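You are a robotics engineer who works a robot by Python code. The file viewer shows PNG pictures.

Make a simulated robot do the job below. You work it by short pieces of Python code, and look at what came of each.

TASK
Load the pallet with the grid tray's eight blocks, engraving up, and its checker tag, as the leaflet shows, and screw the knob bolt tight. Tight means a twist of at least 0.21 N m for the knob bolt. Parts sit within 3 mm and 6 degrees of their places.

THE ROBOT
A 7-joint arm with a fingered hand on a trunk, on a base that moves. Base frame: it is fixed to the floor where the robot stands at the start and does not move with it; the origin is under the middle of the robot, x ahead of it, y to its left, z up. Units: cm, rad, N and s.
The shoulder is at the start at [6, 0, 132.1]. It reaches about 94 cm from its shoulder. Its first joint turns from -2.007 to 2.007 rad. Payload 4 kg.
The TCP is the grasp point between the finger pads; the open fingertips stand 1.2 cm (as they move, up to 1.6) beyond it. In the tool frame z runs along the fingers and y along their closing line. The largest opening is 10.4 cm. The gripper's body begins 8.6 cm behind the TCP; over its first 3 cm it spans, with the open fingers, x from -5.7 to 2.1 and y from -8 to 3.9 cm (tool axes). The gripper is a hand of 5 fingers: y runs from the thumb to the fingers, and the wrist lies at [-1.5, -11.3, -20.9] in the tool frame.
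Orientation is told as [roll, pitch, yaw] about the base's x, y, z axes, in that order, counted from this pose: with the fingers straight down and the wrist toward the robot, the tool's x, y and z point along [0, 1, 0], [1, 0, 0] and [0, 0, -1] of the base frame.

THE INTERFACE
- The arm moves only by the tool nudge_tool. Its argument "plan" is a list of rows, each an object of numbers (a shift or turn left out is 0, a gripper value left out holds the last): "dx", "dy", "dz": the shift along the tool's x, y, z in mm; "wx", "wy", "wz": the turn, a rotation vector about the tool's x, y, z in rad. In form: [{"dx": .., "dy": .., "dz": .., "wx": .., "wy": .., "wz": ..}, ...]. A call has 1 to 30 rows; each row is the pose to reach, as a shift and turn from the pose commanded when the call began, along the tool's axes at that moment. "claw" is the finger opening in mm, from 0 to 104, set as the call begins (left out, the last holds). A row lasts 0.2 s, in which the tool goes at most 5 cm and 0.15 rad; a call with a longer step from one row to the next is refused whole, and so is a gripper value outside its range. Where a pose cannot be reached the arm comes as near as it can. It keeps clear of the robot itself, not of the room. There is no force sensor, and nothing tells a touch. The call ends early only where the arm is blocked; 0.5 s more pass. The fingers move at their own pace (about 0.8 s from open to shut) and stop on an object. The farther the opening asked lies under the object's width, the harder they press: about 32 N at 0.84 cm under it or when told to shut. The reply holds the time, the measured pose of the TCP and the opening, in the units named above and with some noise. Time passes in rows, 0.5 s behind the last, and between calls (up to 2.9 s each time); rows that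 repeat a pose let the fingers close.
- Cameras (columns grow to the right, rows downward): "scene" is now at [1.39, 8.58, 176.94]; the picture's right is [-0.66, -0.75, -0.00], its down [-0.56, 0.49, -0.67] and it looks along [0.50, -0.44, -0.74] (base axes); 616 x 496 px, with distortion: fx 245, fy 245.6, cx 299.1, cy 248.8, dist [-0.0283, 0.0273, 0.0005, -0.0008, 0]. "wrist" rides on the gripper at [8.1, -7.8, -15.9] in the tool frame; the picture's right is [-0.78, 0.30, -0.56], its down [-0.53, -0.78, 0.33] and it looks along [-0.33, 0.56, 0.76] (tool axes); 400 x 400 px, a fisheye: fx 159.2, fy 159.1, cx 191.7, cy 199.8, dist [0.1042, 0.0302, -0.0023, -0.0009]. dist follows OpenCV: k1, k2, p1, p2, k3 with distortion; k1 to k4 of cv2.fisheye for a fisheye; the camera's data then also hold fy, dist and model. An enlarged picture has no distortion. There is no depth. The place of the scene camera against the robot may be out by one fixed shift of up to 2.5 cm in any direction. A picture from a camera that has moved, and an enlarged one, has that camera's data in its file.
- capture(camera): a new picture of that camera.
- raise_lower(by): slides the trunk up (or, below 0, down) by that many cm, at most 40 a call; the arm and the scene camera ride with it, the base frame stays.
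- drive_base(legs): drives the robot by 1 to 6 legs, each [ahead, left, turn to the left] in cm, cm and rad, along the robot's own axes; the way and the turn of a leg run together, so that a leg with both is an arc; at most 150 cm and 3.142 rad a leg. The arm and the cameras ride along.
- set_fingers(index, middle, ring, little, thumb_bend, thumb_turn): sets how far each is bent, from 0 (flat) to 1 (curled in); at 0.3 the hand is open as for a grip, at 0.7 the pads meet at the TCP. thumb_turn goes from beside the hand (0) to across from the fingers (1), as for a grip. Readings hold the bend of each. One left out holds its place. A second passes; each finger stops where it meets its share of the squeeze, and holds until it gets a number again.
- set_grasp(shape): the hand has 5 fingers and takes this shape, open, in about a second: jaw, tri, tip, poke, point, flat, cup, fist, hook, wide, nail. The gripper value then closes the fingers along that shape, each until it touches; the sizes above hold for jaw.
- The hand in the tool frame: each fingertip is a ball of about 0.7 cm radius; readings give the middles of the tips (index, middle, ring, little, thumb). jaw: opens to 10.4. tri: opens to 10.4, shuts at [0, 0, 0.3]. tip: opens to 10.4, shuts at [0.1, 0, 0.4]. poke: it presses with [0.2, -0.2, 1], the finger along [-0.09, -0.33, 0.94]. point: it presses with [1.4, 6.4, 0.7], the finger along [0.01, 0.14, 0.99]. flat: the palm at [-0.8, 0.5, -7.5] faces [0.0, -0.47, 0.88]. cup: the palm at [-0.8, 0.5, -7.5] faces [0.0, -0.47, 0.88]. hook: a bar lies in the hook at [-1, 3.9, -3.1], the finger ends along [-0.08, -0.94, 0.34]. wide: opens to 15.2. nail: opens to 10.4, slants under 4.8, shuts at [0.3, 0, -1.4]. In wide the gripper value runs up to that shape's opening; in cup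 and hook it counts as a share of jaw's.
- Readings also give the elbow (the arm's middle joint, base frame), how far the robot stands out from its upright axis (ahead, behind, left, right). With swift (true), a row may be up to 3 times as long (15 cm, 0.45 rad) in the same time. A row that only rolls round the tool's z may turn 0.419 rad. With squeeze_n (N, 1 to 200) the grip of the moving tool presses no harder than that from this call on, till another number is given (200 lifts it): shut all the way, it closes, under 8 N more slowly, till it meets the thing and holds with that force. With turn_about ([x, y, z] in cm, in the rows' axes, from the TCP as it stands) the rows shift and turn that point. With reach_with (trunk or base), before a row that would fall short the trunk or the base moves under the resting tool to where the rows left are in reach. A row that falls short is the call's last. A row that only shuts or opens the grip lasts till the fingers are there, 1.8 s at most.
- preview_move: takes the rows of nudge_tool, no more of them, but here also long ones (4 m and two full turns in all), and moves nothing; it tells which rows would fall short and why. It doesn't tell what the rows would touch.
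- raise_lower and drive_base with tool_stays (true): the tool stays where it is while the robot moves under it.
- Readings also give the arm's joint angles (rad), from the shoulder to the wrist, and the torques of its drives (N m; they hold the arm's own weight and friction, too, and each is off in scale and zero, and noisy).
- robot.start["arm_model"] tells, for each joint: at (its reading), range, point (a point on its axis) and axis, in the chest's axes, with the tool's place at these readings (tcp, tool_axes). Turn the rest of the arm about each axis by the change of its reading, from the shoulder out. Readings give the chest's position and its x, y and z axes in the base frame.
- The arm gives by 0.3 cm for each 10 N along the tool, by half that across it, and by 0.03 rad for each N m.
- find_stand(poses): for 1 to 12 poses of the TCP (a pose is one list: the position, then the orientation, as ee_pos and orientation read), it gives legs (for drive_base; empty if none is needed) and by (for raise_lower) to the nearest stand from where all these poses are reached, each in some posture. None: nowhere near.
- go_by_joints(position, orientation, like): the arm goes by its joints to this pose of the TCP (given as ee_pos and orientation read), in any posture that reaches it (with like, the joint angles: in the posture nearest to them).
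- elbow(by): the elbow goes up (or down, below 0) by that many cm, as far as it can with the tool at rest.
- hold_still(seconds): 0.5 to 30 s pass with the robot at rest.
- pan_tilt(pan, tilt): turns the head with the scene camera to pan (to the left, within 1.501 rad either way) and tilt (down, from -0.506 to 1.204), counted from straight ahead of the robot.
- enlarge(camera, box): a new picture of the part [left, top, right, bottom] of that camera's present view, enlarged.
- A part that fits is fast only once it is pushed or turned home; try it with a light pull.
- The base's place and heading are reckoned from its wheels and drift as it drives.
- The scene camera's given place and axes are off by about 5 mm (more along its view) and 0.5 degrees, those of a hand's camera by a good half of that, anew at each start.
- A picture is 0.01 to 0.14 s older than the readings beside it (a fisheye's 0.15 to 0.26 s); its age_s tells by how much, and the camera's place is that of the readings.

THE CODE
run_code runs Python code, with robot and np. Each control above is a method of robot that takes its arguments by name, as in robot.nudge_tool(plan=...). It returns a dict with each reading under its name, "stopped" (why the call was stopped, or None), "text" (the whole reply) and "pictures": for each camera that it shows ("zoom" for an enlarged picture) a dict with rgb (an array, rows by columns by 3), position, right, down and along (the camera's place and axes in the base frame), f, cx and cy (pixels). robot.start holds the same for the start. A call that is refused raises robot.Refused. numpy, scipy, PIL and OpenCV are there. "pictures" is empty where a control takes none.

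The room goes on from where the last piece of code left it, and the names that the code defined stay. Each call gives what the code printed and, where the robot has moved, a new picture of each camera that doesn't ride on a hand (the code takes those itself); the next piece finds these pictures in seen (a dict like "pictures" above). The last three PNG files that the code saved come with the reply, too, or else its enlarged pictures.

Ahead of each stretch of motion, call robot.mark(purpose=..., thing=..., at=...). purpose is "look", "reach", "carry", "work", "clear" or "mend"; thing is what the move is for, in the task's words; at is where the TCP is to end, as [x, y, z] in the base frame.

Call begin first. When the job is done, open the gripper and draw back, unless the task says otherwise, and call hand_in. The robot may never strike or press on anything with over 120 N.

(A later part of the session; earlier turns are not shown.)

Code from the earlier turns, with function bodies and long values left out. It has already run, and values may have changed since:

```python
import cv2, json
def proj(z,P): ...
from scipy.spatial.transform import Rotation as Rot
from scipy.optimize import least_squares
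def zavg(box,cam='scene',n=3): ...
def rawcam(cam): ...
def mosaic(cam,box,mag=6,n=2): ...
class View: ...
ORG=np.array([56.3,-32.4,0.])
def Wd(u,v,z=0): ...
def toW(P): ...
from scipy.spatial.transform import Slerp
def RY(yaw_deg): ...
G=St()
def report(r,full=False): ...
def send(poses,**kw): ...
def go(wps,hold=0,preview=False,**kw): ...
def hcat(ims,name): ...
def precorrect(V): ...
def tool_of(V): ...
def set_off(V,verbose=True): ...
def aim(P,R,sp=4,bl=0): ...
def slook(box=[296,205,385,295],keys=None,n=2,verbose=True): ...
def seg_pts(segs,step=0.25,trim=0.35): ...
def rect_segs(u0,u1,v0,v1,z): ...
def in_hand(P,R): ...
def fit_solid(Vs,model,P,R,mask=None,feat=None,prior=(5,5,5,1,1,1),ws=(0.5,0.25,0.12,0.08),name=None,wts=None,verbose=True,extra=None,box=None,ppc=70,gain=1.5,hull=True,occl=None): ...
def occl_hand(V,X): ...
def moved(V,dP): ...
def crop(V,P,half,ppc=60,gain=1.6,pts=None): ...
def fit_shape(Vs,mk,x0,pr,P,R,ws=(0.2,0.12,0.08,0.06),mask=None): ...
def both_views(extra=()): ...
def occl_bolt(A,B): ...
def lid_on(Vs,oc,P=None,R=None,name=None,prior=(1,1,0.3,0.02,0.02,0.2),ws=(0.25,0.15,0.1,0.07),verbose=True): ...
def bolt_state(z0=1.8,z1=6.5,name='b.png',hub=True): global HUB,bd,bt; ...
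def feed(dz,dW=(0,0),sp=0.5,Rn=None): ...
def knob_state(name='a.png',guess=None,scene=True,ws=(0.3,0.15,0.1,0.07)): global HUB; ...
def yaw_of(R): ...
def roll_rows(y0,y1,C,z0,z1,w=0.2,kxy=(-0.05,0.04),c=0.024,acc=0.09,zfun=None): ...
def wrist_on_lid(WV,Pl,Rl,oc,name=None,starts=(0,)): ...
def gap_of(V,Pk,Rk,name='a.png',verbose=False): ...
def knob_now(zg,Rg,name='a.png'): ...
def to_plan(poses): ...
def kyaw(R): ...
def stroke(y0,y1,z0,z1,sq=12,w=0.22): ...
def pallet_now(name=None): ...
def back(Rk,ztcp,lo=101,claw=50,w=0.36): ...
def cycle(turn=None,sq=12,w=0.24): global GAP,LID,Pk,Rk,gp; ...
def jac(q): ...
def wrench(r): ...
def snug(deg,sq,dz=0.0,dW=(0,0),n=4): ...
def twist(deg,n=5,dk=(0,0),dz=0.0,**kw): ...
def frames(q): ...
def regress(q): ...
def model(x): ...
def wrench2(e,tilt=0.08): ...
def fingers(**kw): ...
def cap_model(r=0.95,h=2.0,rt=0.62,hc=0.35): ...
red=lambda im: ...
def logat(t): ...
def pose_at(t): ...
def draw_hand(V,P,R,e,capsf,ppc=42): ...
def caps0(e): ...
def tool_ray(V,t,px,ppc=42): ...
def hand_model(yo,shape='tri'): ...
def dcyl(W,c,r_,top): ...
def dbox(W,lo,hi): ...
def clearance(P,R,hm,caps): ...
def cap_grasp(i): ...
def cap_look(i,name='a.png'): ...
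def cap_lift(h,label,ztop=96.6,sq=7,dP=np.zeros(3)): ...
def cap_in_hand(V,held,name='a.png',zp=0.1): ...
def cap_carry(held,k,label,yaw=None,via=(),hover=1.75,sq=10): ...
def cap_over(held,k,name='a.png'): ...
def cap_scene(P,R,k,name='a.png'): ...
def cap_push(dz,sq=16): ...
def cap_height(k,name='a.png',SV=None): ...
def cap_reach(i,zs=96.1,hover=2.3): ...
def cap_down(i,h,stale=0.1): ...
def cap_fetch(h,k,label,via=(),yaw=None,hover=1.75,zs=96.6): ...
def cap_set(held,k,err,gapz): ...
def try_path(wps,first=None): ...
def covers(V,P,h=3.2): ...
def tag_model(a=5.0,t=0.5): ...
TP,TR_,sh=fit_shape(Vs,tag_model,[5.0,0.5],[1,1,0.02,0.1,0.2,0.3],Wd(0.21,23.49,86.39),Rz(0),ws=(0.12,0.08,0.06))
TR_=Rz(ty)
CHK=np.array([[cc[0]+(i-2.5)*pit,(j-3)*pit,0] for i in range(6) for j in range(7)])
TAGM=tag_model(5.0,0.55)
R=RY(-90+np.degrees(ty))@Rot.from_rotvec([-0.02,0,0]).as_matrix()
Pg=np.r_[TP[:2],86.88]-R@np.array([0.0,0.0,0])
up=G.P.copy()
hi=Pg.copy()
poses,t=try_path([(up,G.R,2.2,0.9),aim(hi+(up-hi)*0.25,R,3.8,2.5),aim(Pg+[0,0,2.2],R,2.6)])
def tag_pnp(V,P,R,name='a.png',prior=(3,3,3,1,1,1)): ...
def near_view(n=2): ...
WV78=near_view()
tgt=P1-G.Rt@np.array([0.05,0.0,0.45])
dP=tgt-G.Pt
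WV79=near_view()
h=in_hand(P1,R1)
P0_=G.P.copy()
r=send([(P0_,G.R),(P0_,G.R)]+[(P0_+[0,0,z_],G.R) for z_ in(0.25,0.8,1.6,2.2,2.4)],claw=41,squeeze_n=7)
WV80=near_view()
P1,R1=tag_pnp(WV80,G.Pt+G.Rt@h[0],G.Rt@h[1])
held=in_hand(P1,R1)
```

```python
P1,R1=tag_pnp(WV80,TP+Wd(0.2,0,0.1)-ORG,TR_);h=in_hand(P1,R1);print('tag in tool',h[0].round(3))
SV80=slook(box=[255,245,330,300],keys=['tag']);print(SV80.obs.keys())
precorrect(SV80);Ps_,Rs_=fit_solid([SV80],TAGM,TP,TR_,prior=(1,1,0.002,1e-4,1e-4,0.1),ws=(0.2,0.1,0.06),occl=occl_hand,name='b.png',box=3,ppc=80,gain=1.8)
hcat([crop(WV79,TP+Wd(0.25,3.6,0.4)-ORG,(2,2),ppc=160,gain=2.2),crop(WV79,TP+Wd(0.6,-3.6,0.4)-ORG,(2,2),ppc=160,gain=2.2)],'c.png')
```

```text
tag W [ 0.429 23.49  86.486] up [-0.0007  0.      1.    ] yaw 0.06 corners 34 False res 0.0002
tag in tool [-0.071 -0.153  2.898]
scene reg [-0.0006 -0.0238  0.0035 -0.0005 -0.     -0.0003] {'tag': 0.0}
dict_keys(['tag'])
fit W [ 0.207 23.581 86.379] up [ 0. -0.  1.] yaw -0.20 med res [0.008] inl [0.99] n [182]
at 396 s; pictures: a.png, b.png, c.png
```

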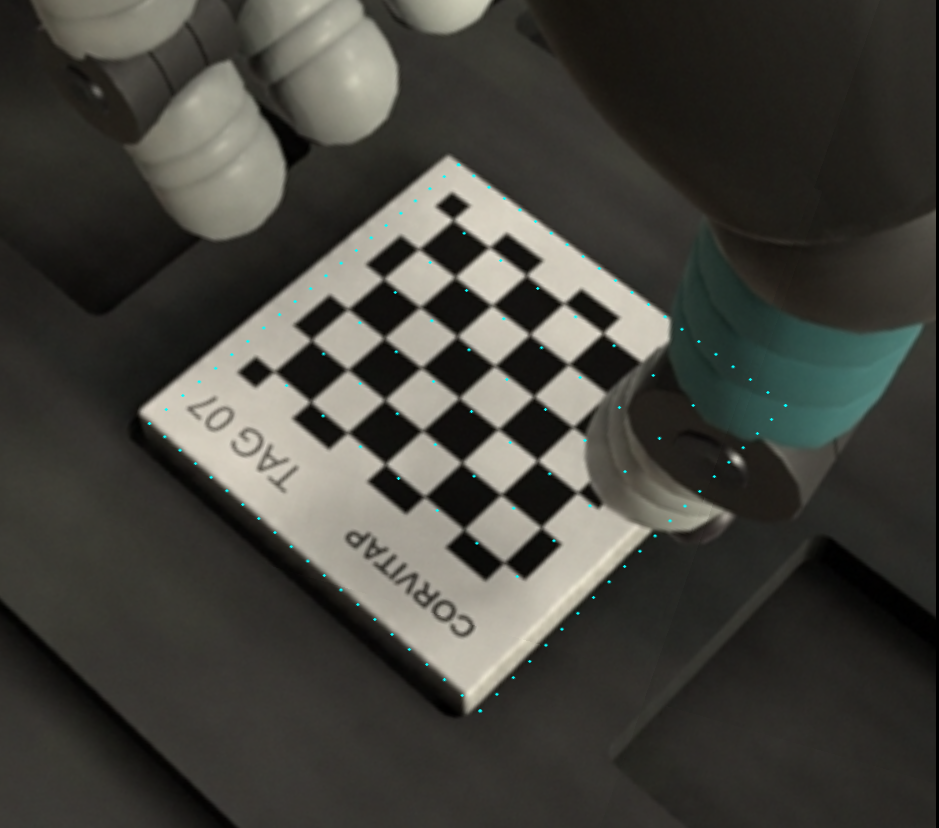

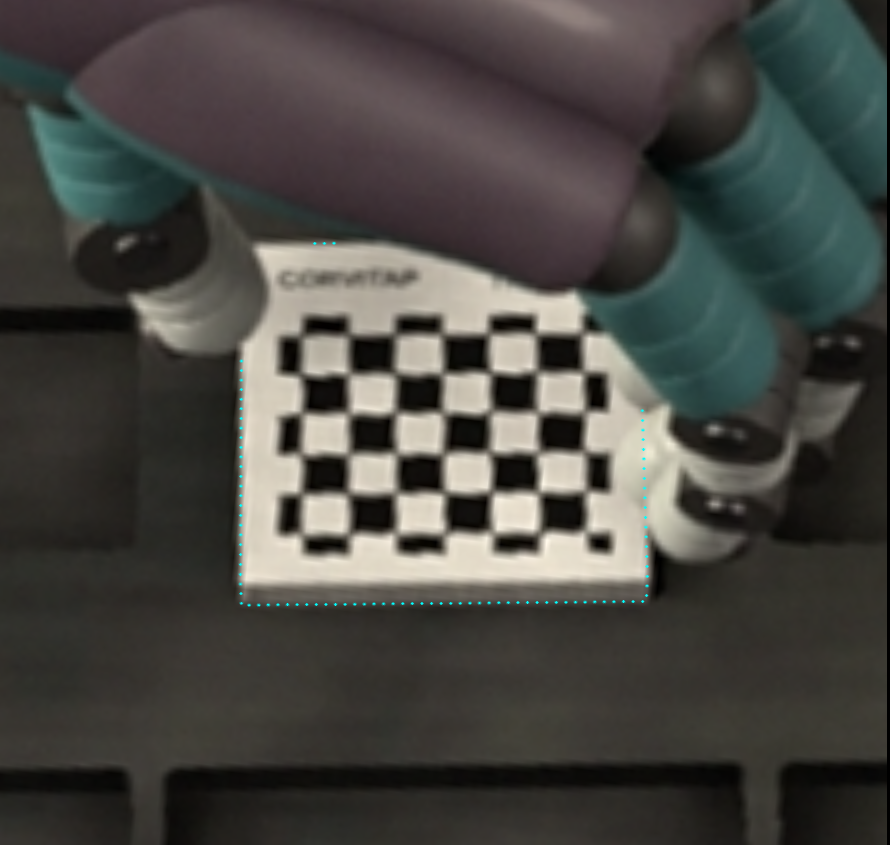

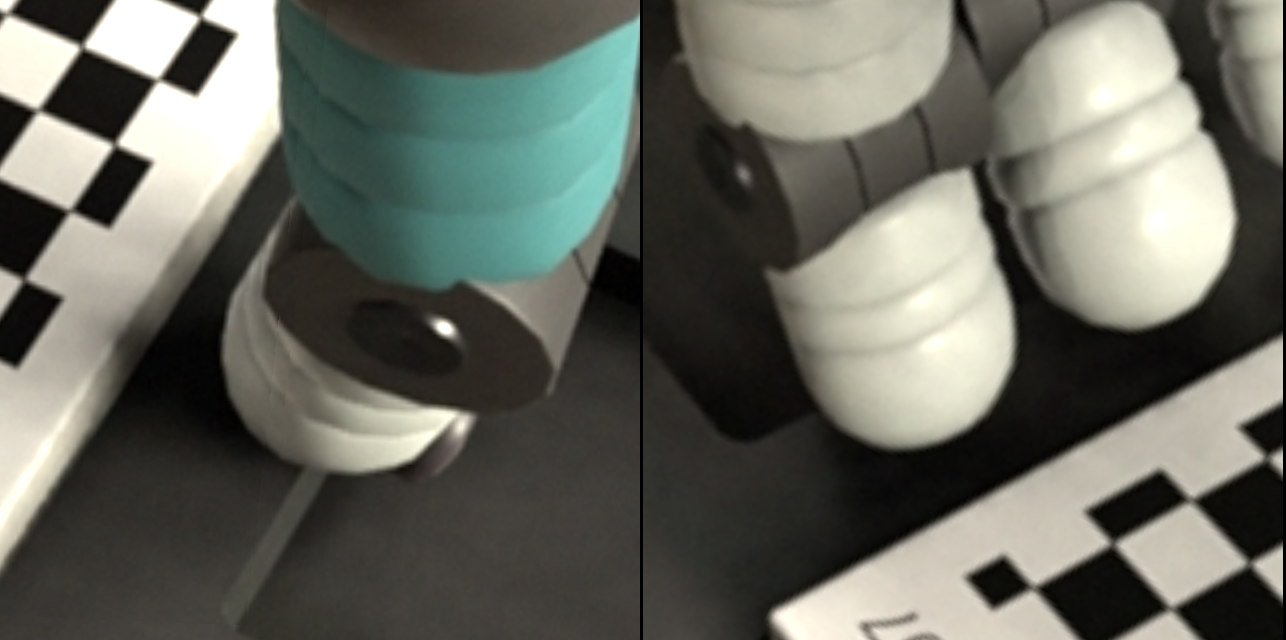

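```python
robot.mark(purpose='mend',thing='checker tag, missed grip',at=(P0_+G.off).round(1).tolist())
Pd=P0_+Wd(-0.1,0.05,0.0)-ORG
r=go([(Pd+[0,0,1.0],G.R,0.8,0),(Pd,G.R,0.6)],claw=57,squeeze_n=12);wrench2(r)
WV81=near_view();P1,R1=tag_pnp(WV81,G.Pt+G.Rt@np.array([0.03,0.03,0.55]),TR_,'b.png');h=in_hand(P1,R1);print('tag in tool',h[0].round(3))
r=send([(G.P,G.R)]*3,claw=41,squeeze_n=12);print(r['fingertips'],r['bend']);wrench2(r)
WV82=near_view();P1,R1=tag_pnp(WV82,G.Pt+G.Rt@h[0],G.Rt@h[1]);h=in_hand(P1,R1);print('tag in tool',h[0].round(3))
```

```text
t 397.7 W [ 0.3  23.37 87.25] read-cmd(W) [-0.09  0.19  0.52] rot [ 0.    -0.     0.003] w 5.68 stopped None
  tips [[0.6, 3.65, 0.44], [-1.18, 3.48, 0.39], [0.08, -3.61, 0.29]] q [-1.175, 1.676, -1.281, 1.36, 0.915, 1.199, 1.597] chest z 122.12
397.7 w 5.68 F [ 0.2  0.6 -4.1] M [ 0.02  0.03 -0.06] about the bolt -0.09 +- 0.07
tag W [ 0.258 23.443 86.594] up [-0.0018  0.0023  1.    ] yaw -0.15 corners 42 True res 0.0011
tag in tool [ 0.063 -0.026  0.582]
t 398.7 W [ 0.36 23.52 87.  ] read-cmd(W) [-0.03  0.34  0.27] rot [ 0.    -0.002  0.003] w 4.79 stopped None
  tips [[0.64, 3.04, 0.41], [-1.07, 2.98, 0.3], [-0.03, -3.41, 0.27]] q [-1.175, 1.676, -1.283, 1.358, 0.915, 1.201, 1.6] chest z 122.11
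[[0.64, 3.04, 0.41], [-1.07, 2.98, 0.3], [-2.85, 2.73, 0.16], [-4.3, 2.94, -1.22], [-0.03, -3.41, 0.27]] [0.52, 0.52, 0.55, 0.55, 0.51, 1.0]
398.7 w 4.79 F [-0.3 -1.5 -3.7] M [0.03 0.02 0.  ] about the bolt 0.01 +- 0.07
tag W [ 0.366 23.585 86.463] up [-0.0056  0.0021  1.    ] yaw -0.16 corners 42 True res 0.0012
tag in tool [ 0.049 -0.052  0.598]
at 399 s; pictures: scene, b.png, a.png
```

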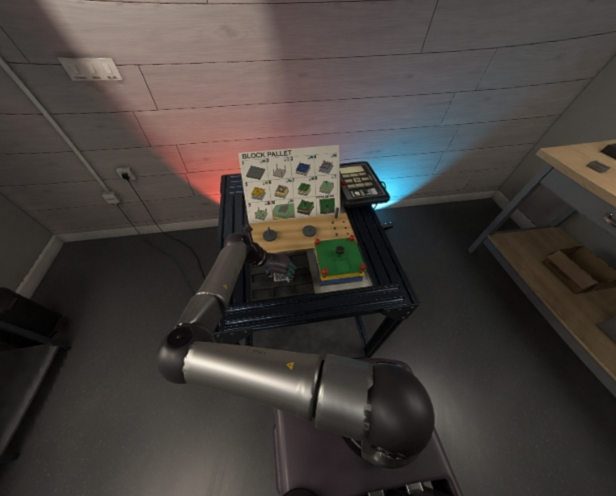

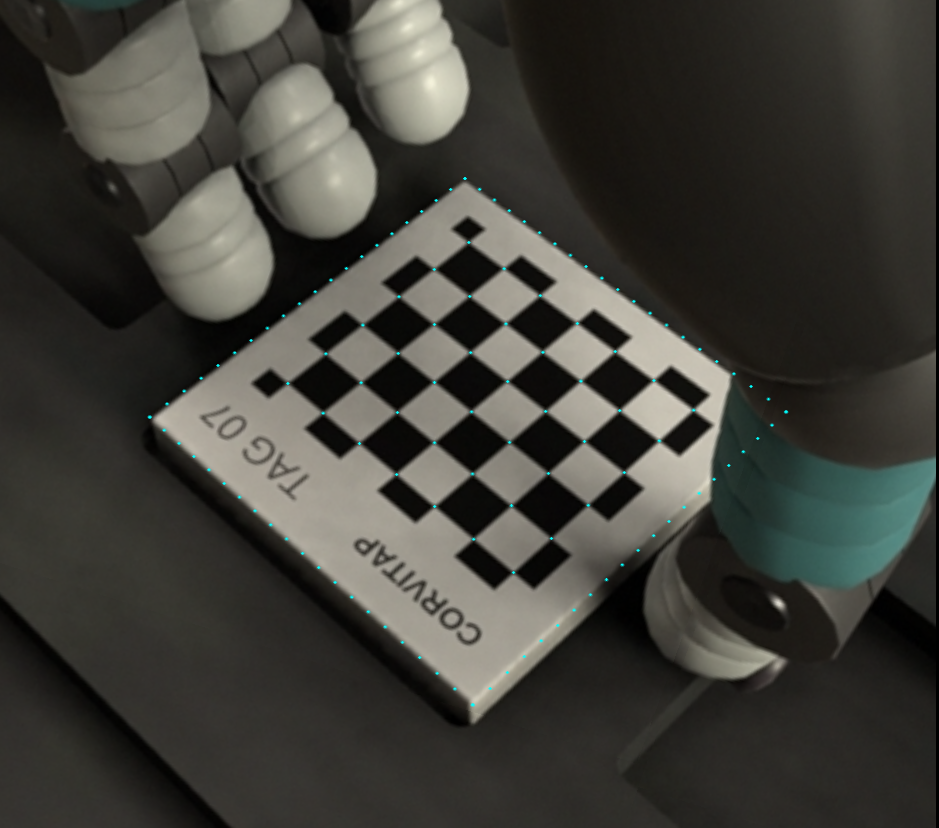

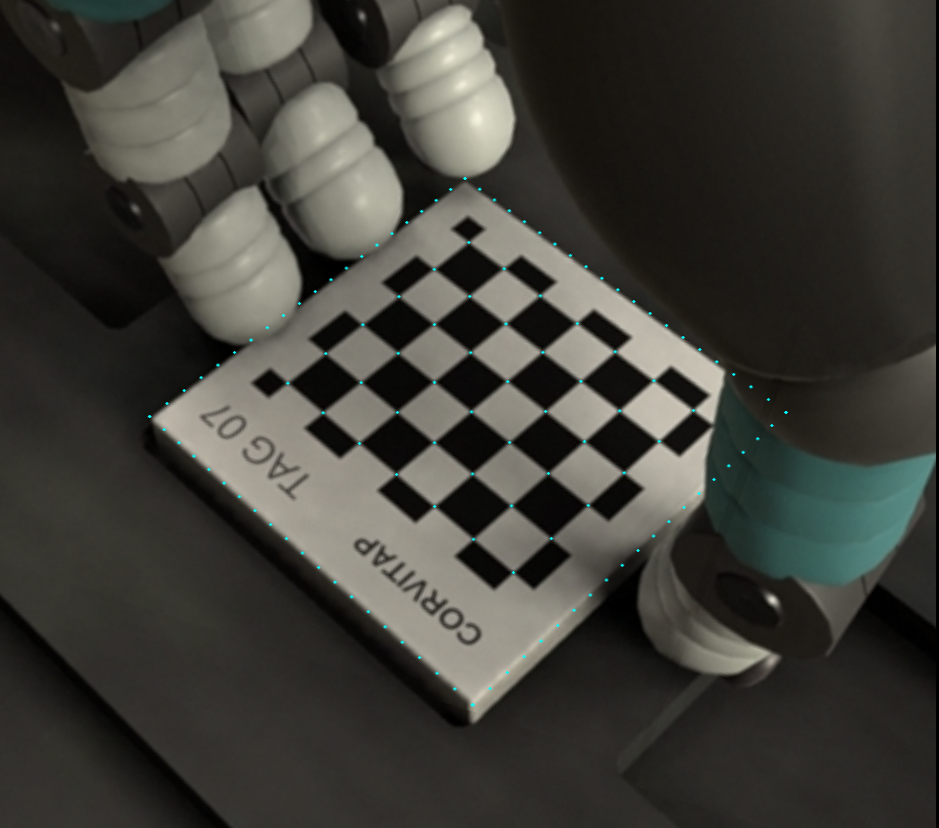

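```python
piv=np.array([0,-3.4,1.07]);Rn=G.R@Rot.from_rotvec([0.032,0,0]).as_matrix();Pn=G.P+G.R@piv-Rn@piv+[0,0,0.1];print(Pn-G.P,(Rn@[0,3,1.05]+Pn-G.R@[0,3,1.05]-G.P))
sl=Slerp([0,1],Rot.from_matrix([G.R,Rn]))
r=send([(G.P+(Pn-G.P)*s,sl(s).as_matrix()) for s in(0.5,1,1)]);print(r['fingertips'],r['bend']);wrench2(r)
WV83=near_view();P1,R1=tag_pnp(WV83,G.Pt+G.Rt@h[0],TR_);h=in_hand(P1,R1);print('tag in tool',h[0].round(3),h[1][:,2].round(3))
```

```text
[-0.00817039 -0.03364363 -0.00867409] [ 0.0000566  -0.00141579 -0.10478736]
t 399.9 W [ 0.45 23.11 87.24] read-cmd(W) [ 0.06 -0.04  0.52] rot [-0.001 -0.002  0.   ] w 3.94 stopped None
  tips [[0.63, 2.63, 0.4], [-1.09, 2.67, 0.32], [-0.05, -2.64, 0.2]] q [-1.162, 1.656, -1.272, 1.375, 0.932, 1.182, 1.573] chest z 122.13
[[0.63, 2.63, 0.4], [-1.09, 2.67, 0.32], [-2.81, 2.31, -0.02], [-4.31, 2.48, -1.17], [-0.05, -2.64, 0.2]] [0.55, 0.55, 0.58, 0.59, 0.54, 1.0]
399.9 w 3.94 F [ 1.   2.2 -9.7] M [ 0.01 -0.01 -0.07] about the bolt -0.20 +- 0.07
tag W [ 0.495 23.152 86.839] up [-0.0078  0.0022  1.    ] yaw 0.18 corners 34 False res 0.0024
tag in tool [ 0.076 -0.075  0.546] [-0.005 -0.015 -1.   ]
at 400 s; pictures: scene, a.png
```

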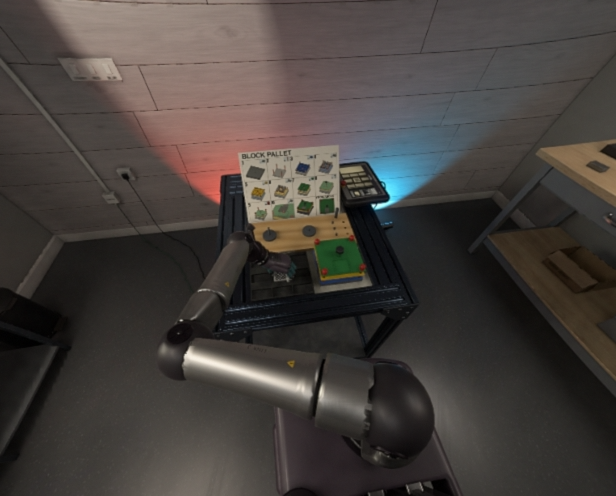

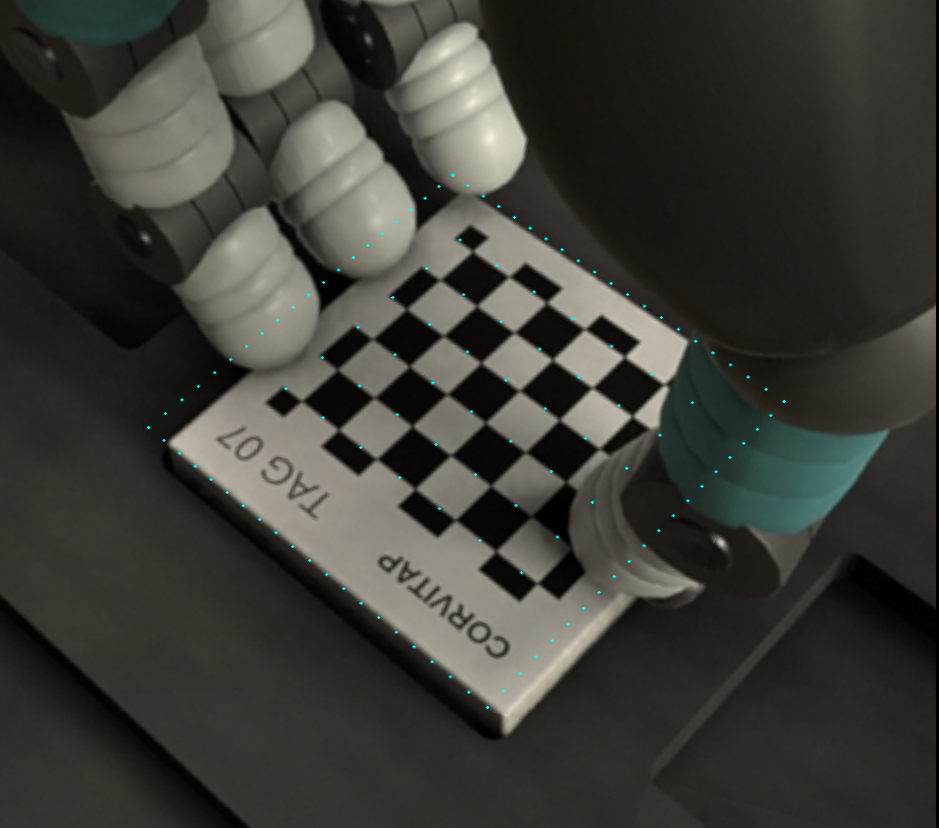

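```python
R=RY(-90);top=G.P+[0,0,2.8];sl=Slerp([0,1],Rot.from_matrix([G.R,R]))
robot.mark(purpose='mend',thing='checker tag, missed grip',at=(top+G.off).round(1).tolist())
r=send([(G.P+(top-G.P)*s,sl(s).as_matrix()) for s in(0.3,0.75,1.0)])
r=robot.set_grasp(shape='nail');G.last=r;report(r);print(r['fingertips'],r['bend'],r['width'])
def tag_find(V,P,R,name='a.png'):
    P1,R1=fit_solid([V],TAGM,P,R,extra=seg_pts(rect_segs(-2.5,2.5,-2.5,2.5,0),step=0.1,trim=0.2),hull=False,prior=(1,1,0.05,0.003,0.003,0.2),ws=(0.5,0.3,0.15,0.08),occl=occl_hand,verbose=False)
    return tag_pnp(V,P1,R1,name)
WV84=near_view();P1,R1=tag_find(WV84,TP+Wd(0.1,0,0.1)-ORG,TR_);h=in_hand(P1,R1);print('tag in tool',h[0].round(3))
```

```text
t 401.1 W [ 0.27 23.44 89.83] read-cmd(W) [-0.11  0.29  0.31] rot [ 0.003 -0.001  0.001] w 4.1 stopped None
  tips [[0.58, 2.82, 0.43], [-1.11, 2.79, 0.38], [0.06, -2.8, 0.28]] q [-1.176, 1.614, -1.293, 1.4, 0.895, 1.21, 1.56] chest z 122.14
t 402.0 W [ 0.28 23.43 89.85] read-cmd(W) [-0.11  0.28  0.33] rot [ 0.003 -0.001  0.001] w 9.15 stopped None
  tips [[0.04, 5.67, 0.3], [-0.96, -0.35, -4.39], [0.0, -5.86, 0.25]] q [-1.178, 1.614, -1.293, 1.398, 0.895, 1.21, 1.56] chest z 122.14
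[[0.04, 5.67, 0.3], [-0.96, -0.35, -4.39], [-2.56, -0.67, -5.02], [-3.57, -0.89, -5.88], [0.0, -5.86, 0.25]] [0.32, 0.91, 0.92, 0.94, 0.34, 0.98] 9.15
tag W [ 0.38  23.376 86.571] up [-0.0053  0.0045  1.    ] yaw -0.13 corners 42 True res 0.0008
tag in tool [ 0.066 -0.041  3.258]
at 402 s; pictures: scene, a.png
```

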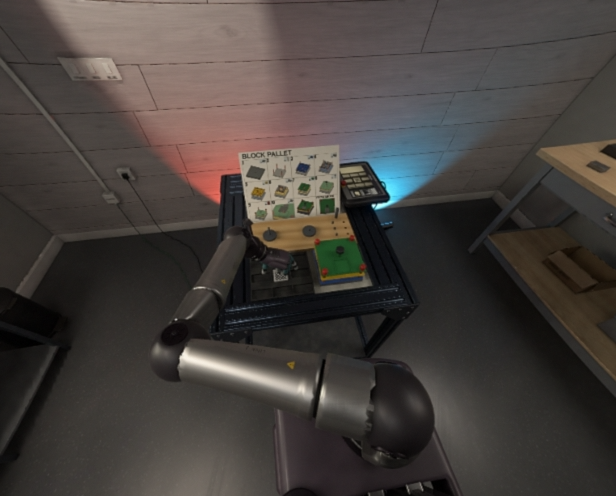

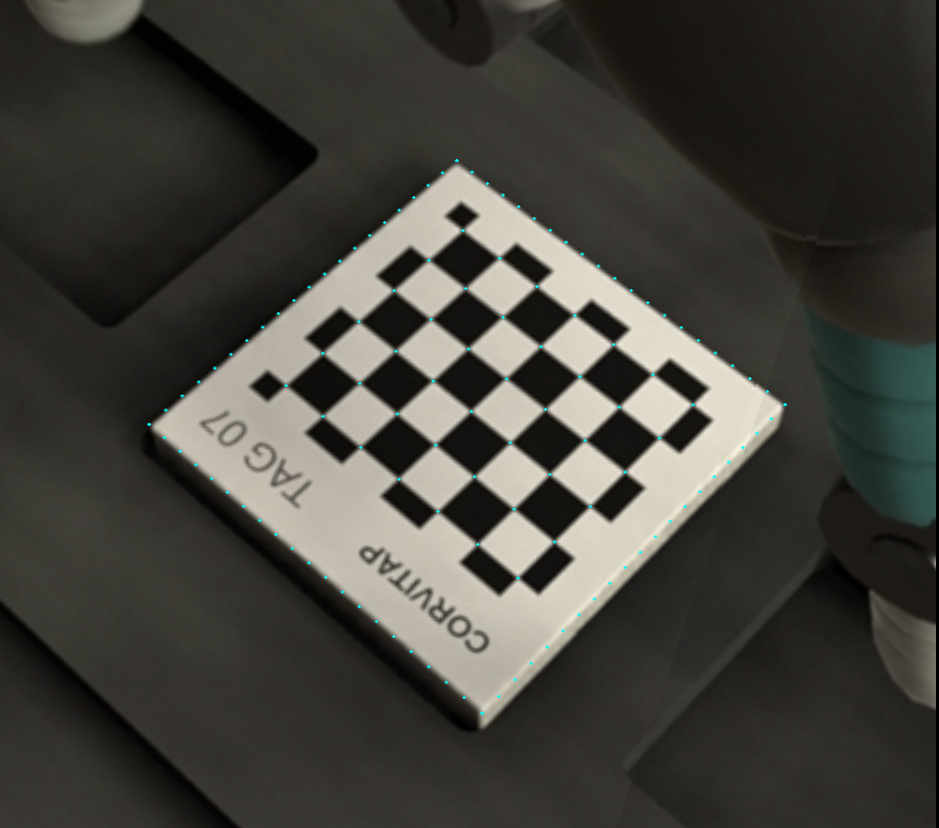

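```python
robot.mark(purpose='reach',thing='checker tag',at=(G.P+G.off-[0,0,3.0]).round(1).tolist())
r=send([(G.P-[0,0,z_],G.R) for z_ in(0.3,0.8,1.15,1.2)],claw=56);print(r['fingertips'],r['bend'])
WV85=near_view();P1,R1=tag_find(WV85,P1,R1);h=in_hand(P1,R1);print('tag in tool',h[0].round(3))
c=proj(rawcam('scene'),np.array([G.Pt]))[0];SV85=View('scene',[zavg([c[0]-25,c[1]-20,c[0]+25,c[1]+20],'scene',4)]);precorrect(SV85)
hcat([crop(SV85,G.Pt,(6,4.5),ppc=90,gain=2.0)],'b.png')
```

```text
t 403.7 W [ 0.32 23.39 88.39] read-cmd(W) [-0.07  0.24  0.07] rot [ 0.003 -0.001  0.001] w 5.76 stopped None
  tips [[0.08, 3.3, -0.58], [-0.91, -0.45, -4.86], [0.11, -3.34, -0.8]] q [-1.173, 1.632, -1.278, 1.388, 0.902, 1.196, 1.576] chest z 122.14
[[0.08, 3.3, -0.58], [-0.91, -0.45, -4.86], [-2.5, -0.68, -5.6], [-3.57, -0.8, -6.19], [0.11, -3.34, -0.8]] [0.55, 0.93, 0.95, 0.96, 0.37, 1.0]
tag W [ 0.486 23.362 86.578] up [-0.0039  0.003   1.    ] yaw -0.07 corners 38 False res 0.0008
tag in tool [ 0.081 -0.018  1.977]
at 404 s; pictures: scene, a.png, b.png
```

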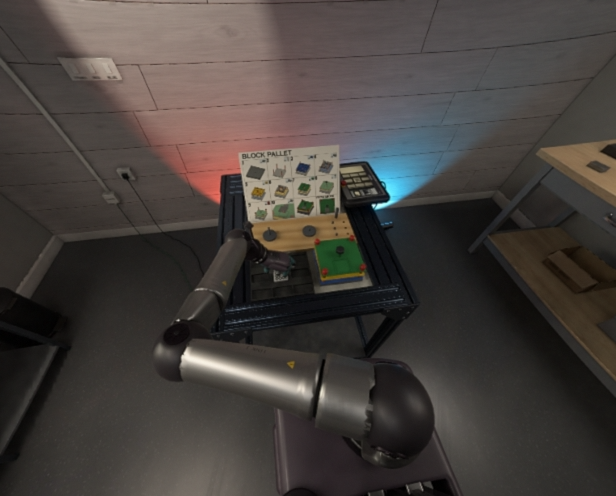

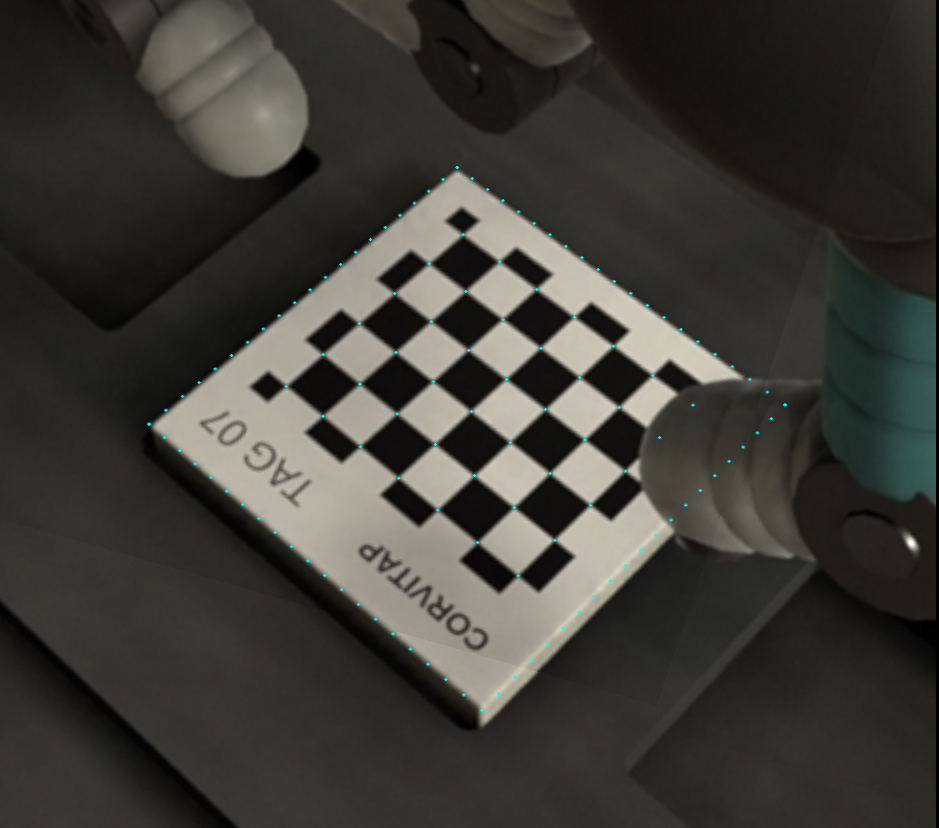

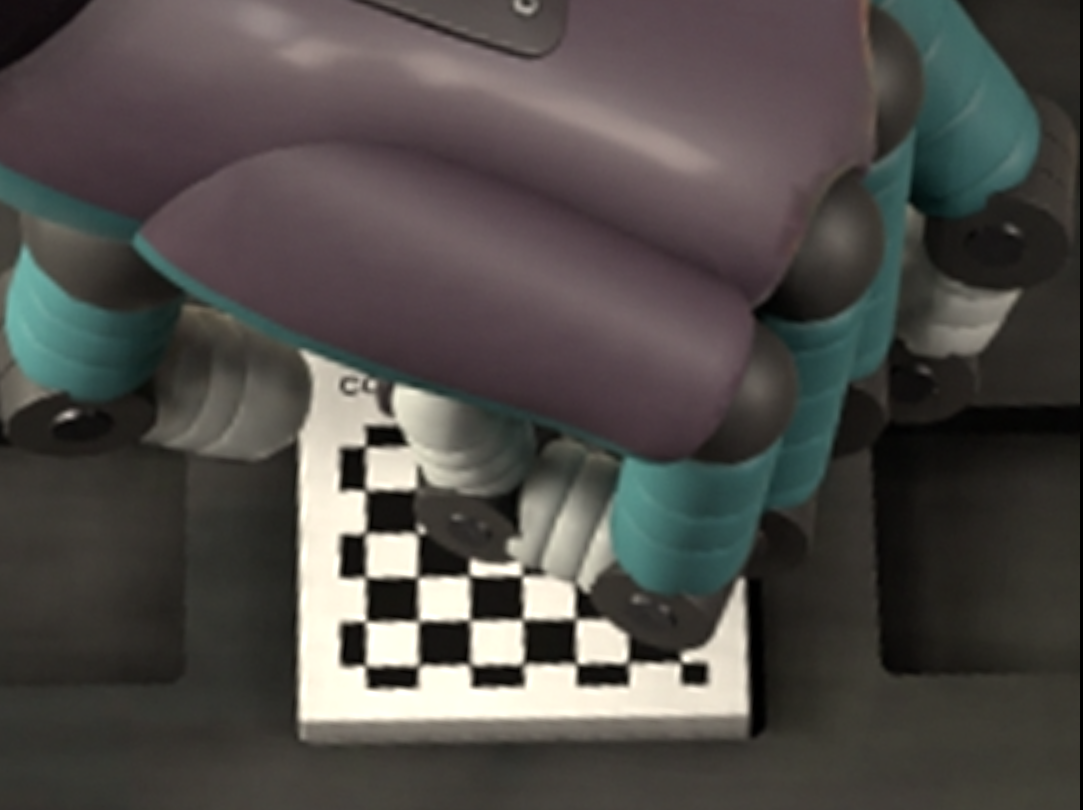

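```python
r=go([(G.P-[0,0,1.5],G.R,0.8,0),(G.P-[0,0,2.38],G.R,0.45)]);print(r['fingertips'],r['bend']);wrench2(r)
WV86=near_view();P1,R1=tag_find(WV86,G.Pt+G.Rt@np.array([0.08,-0.02,-0.35]),R1);h=in_hand(P1,R1);print('tag in tool',h[0].round(3))
c=proj(rawcam('scene'),np.array([G.Pt]))[0];SV86=View('scene',[zavg([c[0]-25,c[1]-20,c[0]+25,c[1]+20],'scene',4)]);precorrect(SV86)
hcat([crop(SV86,G.Pt,(6,4.5),ppc=90,gain=2.0)],'b.png')
```

```text
t 405.1 W [ 0.37 23.35 86.18] read-cmd(W) [-0.02  0.2   0.24] rot [ 0.003 -0.001  0.001] w 5.59 stopped None
  tips [[0.01, 3.5, -0.86], [-0.94, -0.42, -4.72], [-0.02, -3.61, -0.9]] q [-1.164, 1.679, -1.264, 1.358, 0.934, 1.182, 1.595] chest z 122.12
[[0.01, 3.5, -0.86], [-0.94, -0.42, -4.72], [-2.51, -0.67, -5.48], [-3.57, -0.8, -6.19], [-0.02, -3.61, -0.9]] [0.54, 0.93, 0.95, 0.96, 0.38, 1.0]
405.1 w 5.59 F [ 0.2  0.2 -1.2] M [ 0.01 -0.01 -0.08] about the bolt -0.12 +- 0.07
tag W [ 0.363 23.397 86.537] up [-0.0042  0.0021  1.    ] yaw -0.09 corners 34 False res 0.0011
tag in tool [ 0.041 -0.005 -0.234]
at 405 s; pictures: scene, a.png, b.png
```

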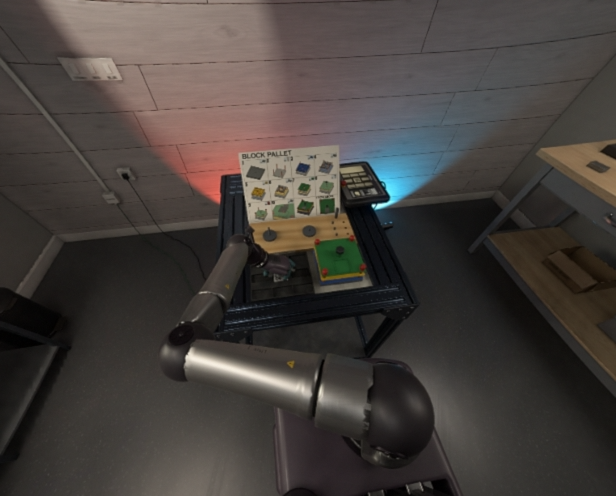

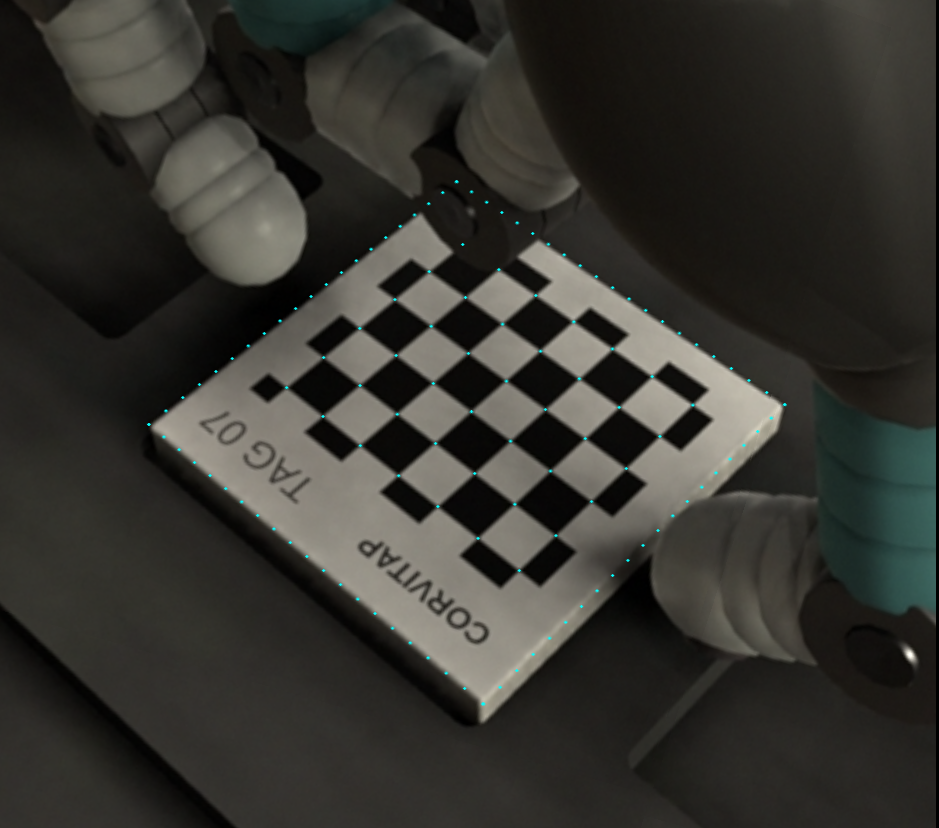

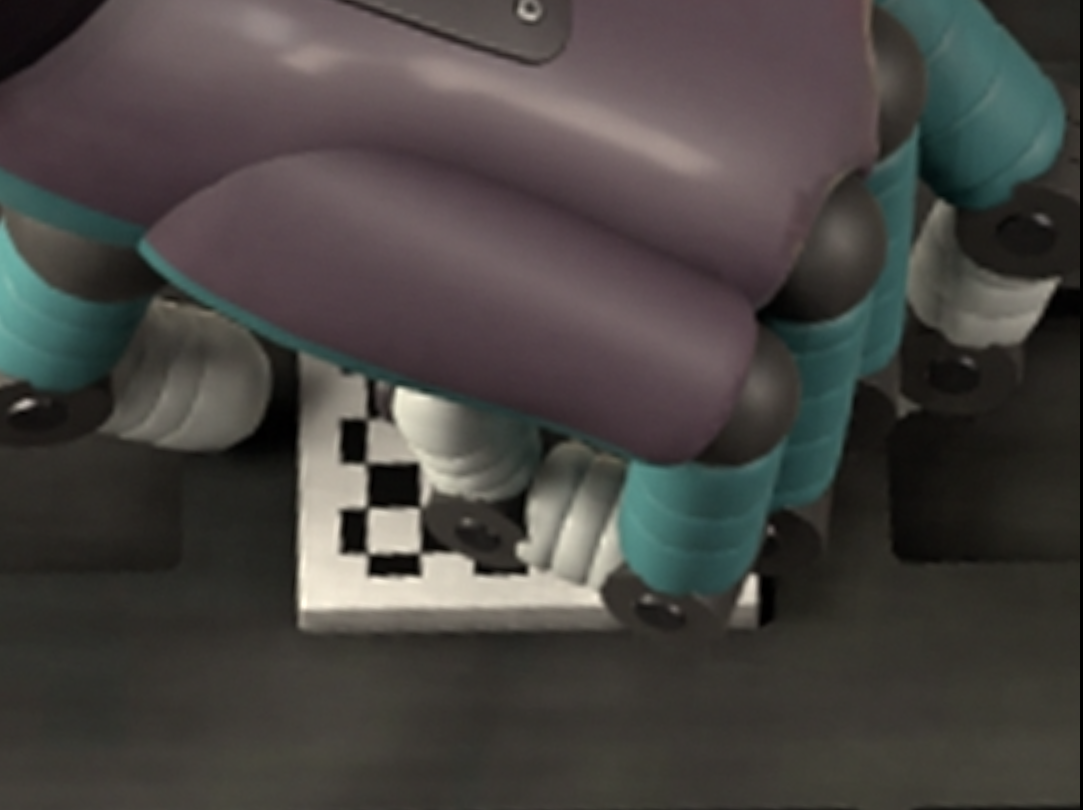

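```python
r=send([(G.P-[0,0,0.2],G.R)]);print(r['fingertips'],r['bend']);w_=wrench2(r)
if w_[2]>-1.8:
    r=send([(G.P-[0,0,0.2],G.R)]);print(r['fingertips'],r['bend']);w_=wrench2(r)
WV87=near_view();P1,R1=tag_find(WV87,G.Pt+G.Rt@(h[0]-[0,0,0.2]),R1,'b.png');h=in_hand(P1,R1);print('tag in tool',h[0].round(3))
if w_[2]<=-1.8:
    r=send([(G.P,G.R)],claw=0,squeeze_n=5);print(r['fingertips'],r['bend']);w_=wrench2(r)
    WV88=near_view();P1,R1=tag_find(WV88,G.Pt+G.Rt@h[0],R1);h=in_hand(P1,R1);print('tag in tool',h[0].round(3))
```

```text
t 405.9 W [ 0.43 23.38 85.95] read-cmd(W) [0.04 0.24 0.21] rot [ 0.002 -0.003 -0.001] w 5.6 stopped None
  tips [[0.01, 3.5, -0.86], [-0.94, -0.42, -4.72], [-0.15, -3.63, -0.77]] q [-1.161, 1.681, -1.262, 1.354, 0.934, 1.18, 1.599] chest z 122.13
[[0.01, 3.5, -0.86], [-0.94, -0.42, -4.72], [-2.51, -0.67, -5.48], [-3.57, -0.8, -6.19], [-0.15, -3.63, -0.77]] [0.54, 0.93, 0.95, 0.96, 0.38, 1.0]
405.9 w 5.6 F [ 1.  -0.4 -4.1] M [ 0.02  0.02 -0.01] about the bolt -0.24 +- 0.07
tag W [ 0.468 23.549 86.536] up [-0.0059  0.0001  1.    ] yaw -0.16 corners 34 False res 0.0012
tag in tool [ 0.076 -0.064 -0.474]
t 406.8 W [ 0.5  23.37 86.02] read-cmd(W) [0.11 0.22 0.28] rot [ 0.003 -0.001  0.001] w 3.92 stopped None
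  tips [[0.19, 2.51, -1.41], [-0.94, -0.42, -4.72], [0.07, -2.6, -1.47]] q [-1.161, 1.682, -1.26, 1.353, 0.934, 1.178, 1.599] chest z 122.12
[[0.19, 2.51, -1.41], [-0.94, -0.42, -4.72], [-2.51, -0.67, -5.48], [-3.57, -0.8, -6.19], [0.07, -2.6, -1.47]] [0.67, 0.93, 0.95, 0.96, 0.41, 1.0]
406.8 w 3.92 F [-0.1  0.6  0.1] M [ 0.01 -0.   -0.04] about the bolt 0.01 +- 0.07
tag W [ 0.425 23.421 86.517] up [-0.0025  0.001   1.    ] yaw -0.23 corners 31 False res 0.0014
tag in tool [ 0.01  -0.082 -0.646]
at 407 s; pictures: scene, b.png, a.png
```

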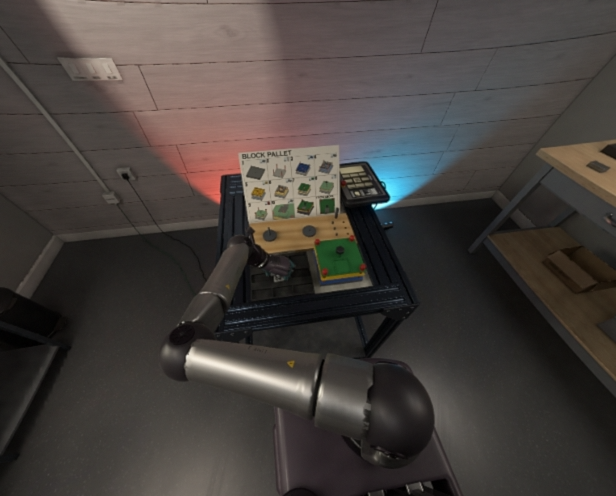

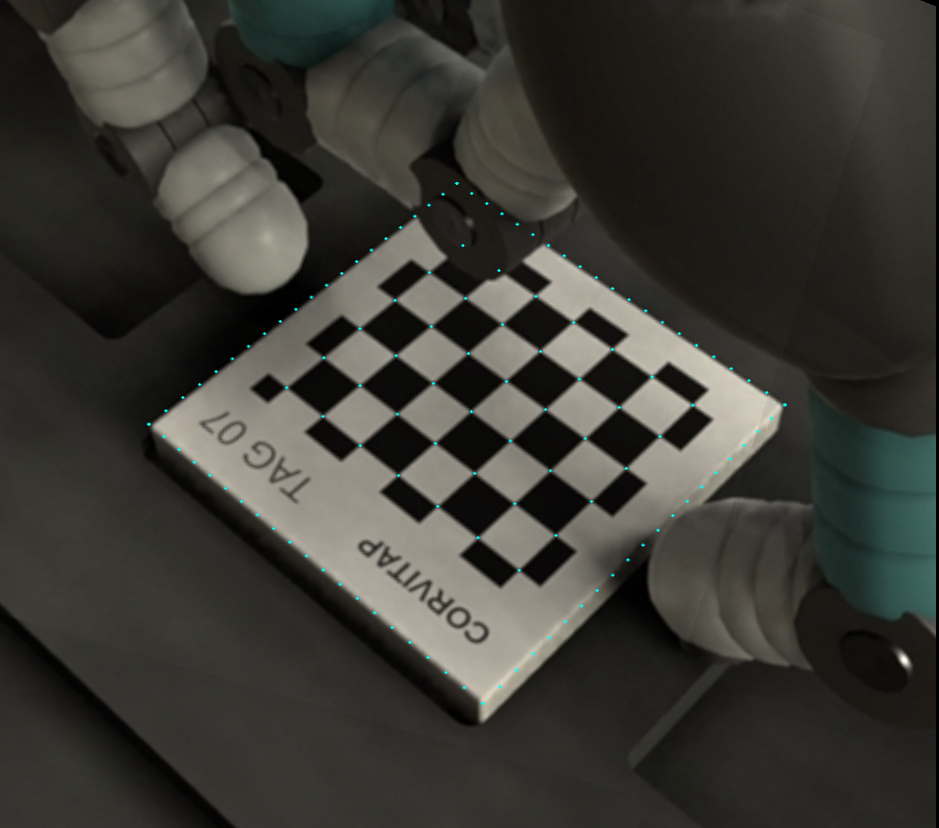

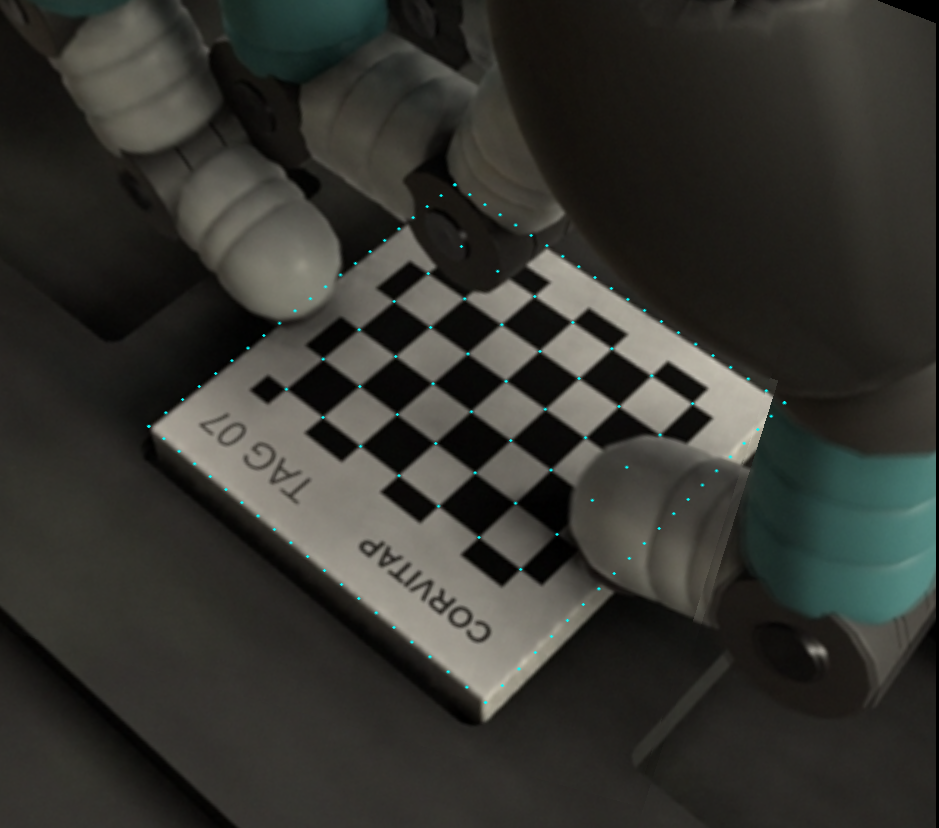

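```python
c=proj(rawcam('scene'),np.array([G.Pt]))[0];SV88=View('scene',[zavg([c[0]-25,c[1]-20,c[0]+25,c[1]+20],'scene',6)]);precorrect(SV88)
def tp_(v): return G.Pt+G.Rt@np.array(v,float)
hcat([crop(SV88,tp_([0,-2.8,-0.8]),(2.2,2),ppc=130,gain=2.6),crop(SV88,tp_([0,2.8,-0.8]),(2.2,2),ppc=130,gain=2.6)],'a.png')
w=rawcam('wrist');ims=[]
for v in([0,-2.8,-0.8],[0,2.8,-0.8]):
    q=proj(w,tp_(v)[None])[0];V=View('wrist',[zavg([q[0]-30,q[1]-30,q[0]+30,q[1]+30],'wrist',4)]);precorrect(V);ims.append(crop(V,tp_(v),(2,2),ppc=150,gain=3))
hcat(ims,'b.png');print(G.last['text'][-900:])
ims=[]
for V,t in((WV85,403.7),(WV87,405.9)):
    Pt,Rt=tool_of(V);ims.append(crop(V,Pt+Rt@np.array([0,-3.5,-0.5]),(1.8,1.8),ppc=150,gain=3.5))
hcat(ims,'c.png')
```

```text
time: 406.8
ee_pos: [62.45, -9.85, 86.02]
orientation: [0.0, 0.003, -1.815]
width: 3.92
shape: nail
bend: [0.67, 0.93, 0.95, 0.96, 0.41, 1.0]
fingertips: [[0.19, 2.51, -1.41], [-0.94, -0.42, -4.72], [-2.51, -0.67, -5.48], [-3.57, -0.8, -6.19], [0.07, -2.6, -1.47]]
joint angles: [-1.161, 1.682, -1.26, 1.353, 0.934, 1.178, 1.599]
joint torques: [-0.75, -18.39, -7.71, -0.47, -1.28, 0.13, 0.08]
elbow: [33.92, 15.99, 117.93]
joints allow a turn about the tool's z of: [1.571, -0.873]
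trunk travel left (down, up): [-80.1, 18.9]
robot x, y, heading: [6.79, -9.39, -0.246]
stands out: [56.7, 27.6, 38.4, 27.6]
chest position: [6.94, -9.78, 122.12]
chest axes: [[0.9694, -0.2455, -0.0014], [0.2455, 0.9694, -0.002], [0.0019, 0.0016, 1.0]]
head pan, tilt: [-0.148, 0.899]
at 408 s; pictures: a.png, b.png, c.png
```

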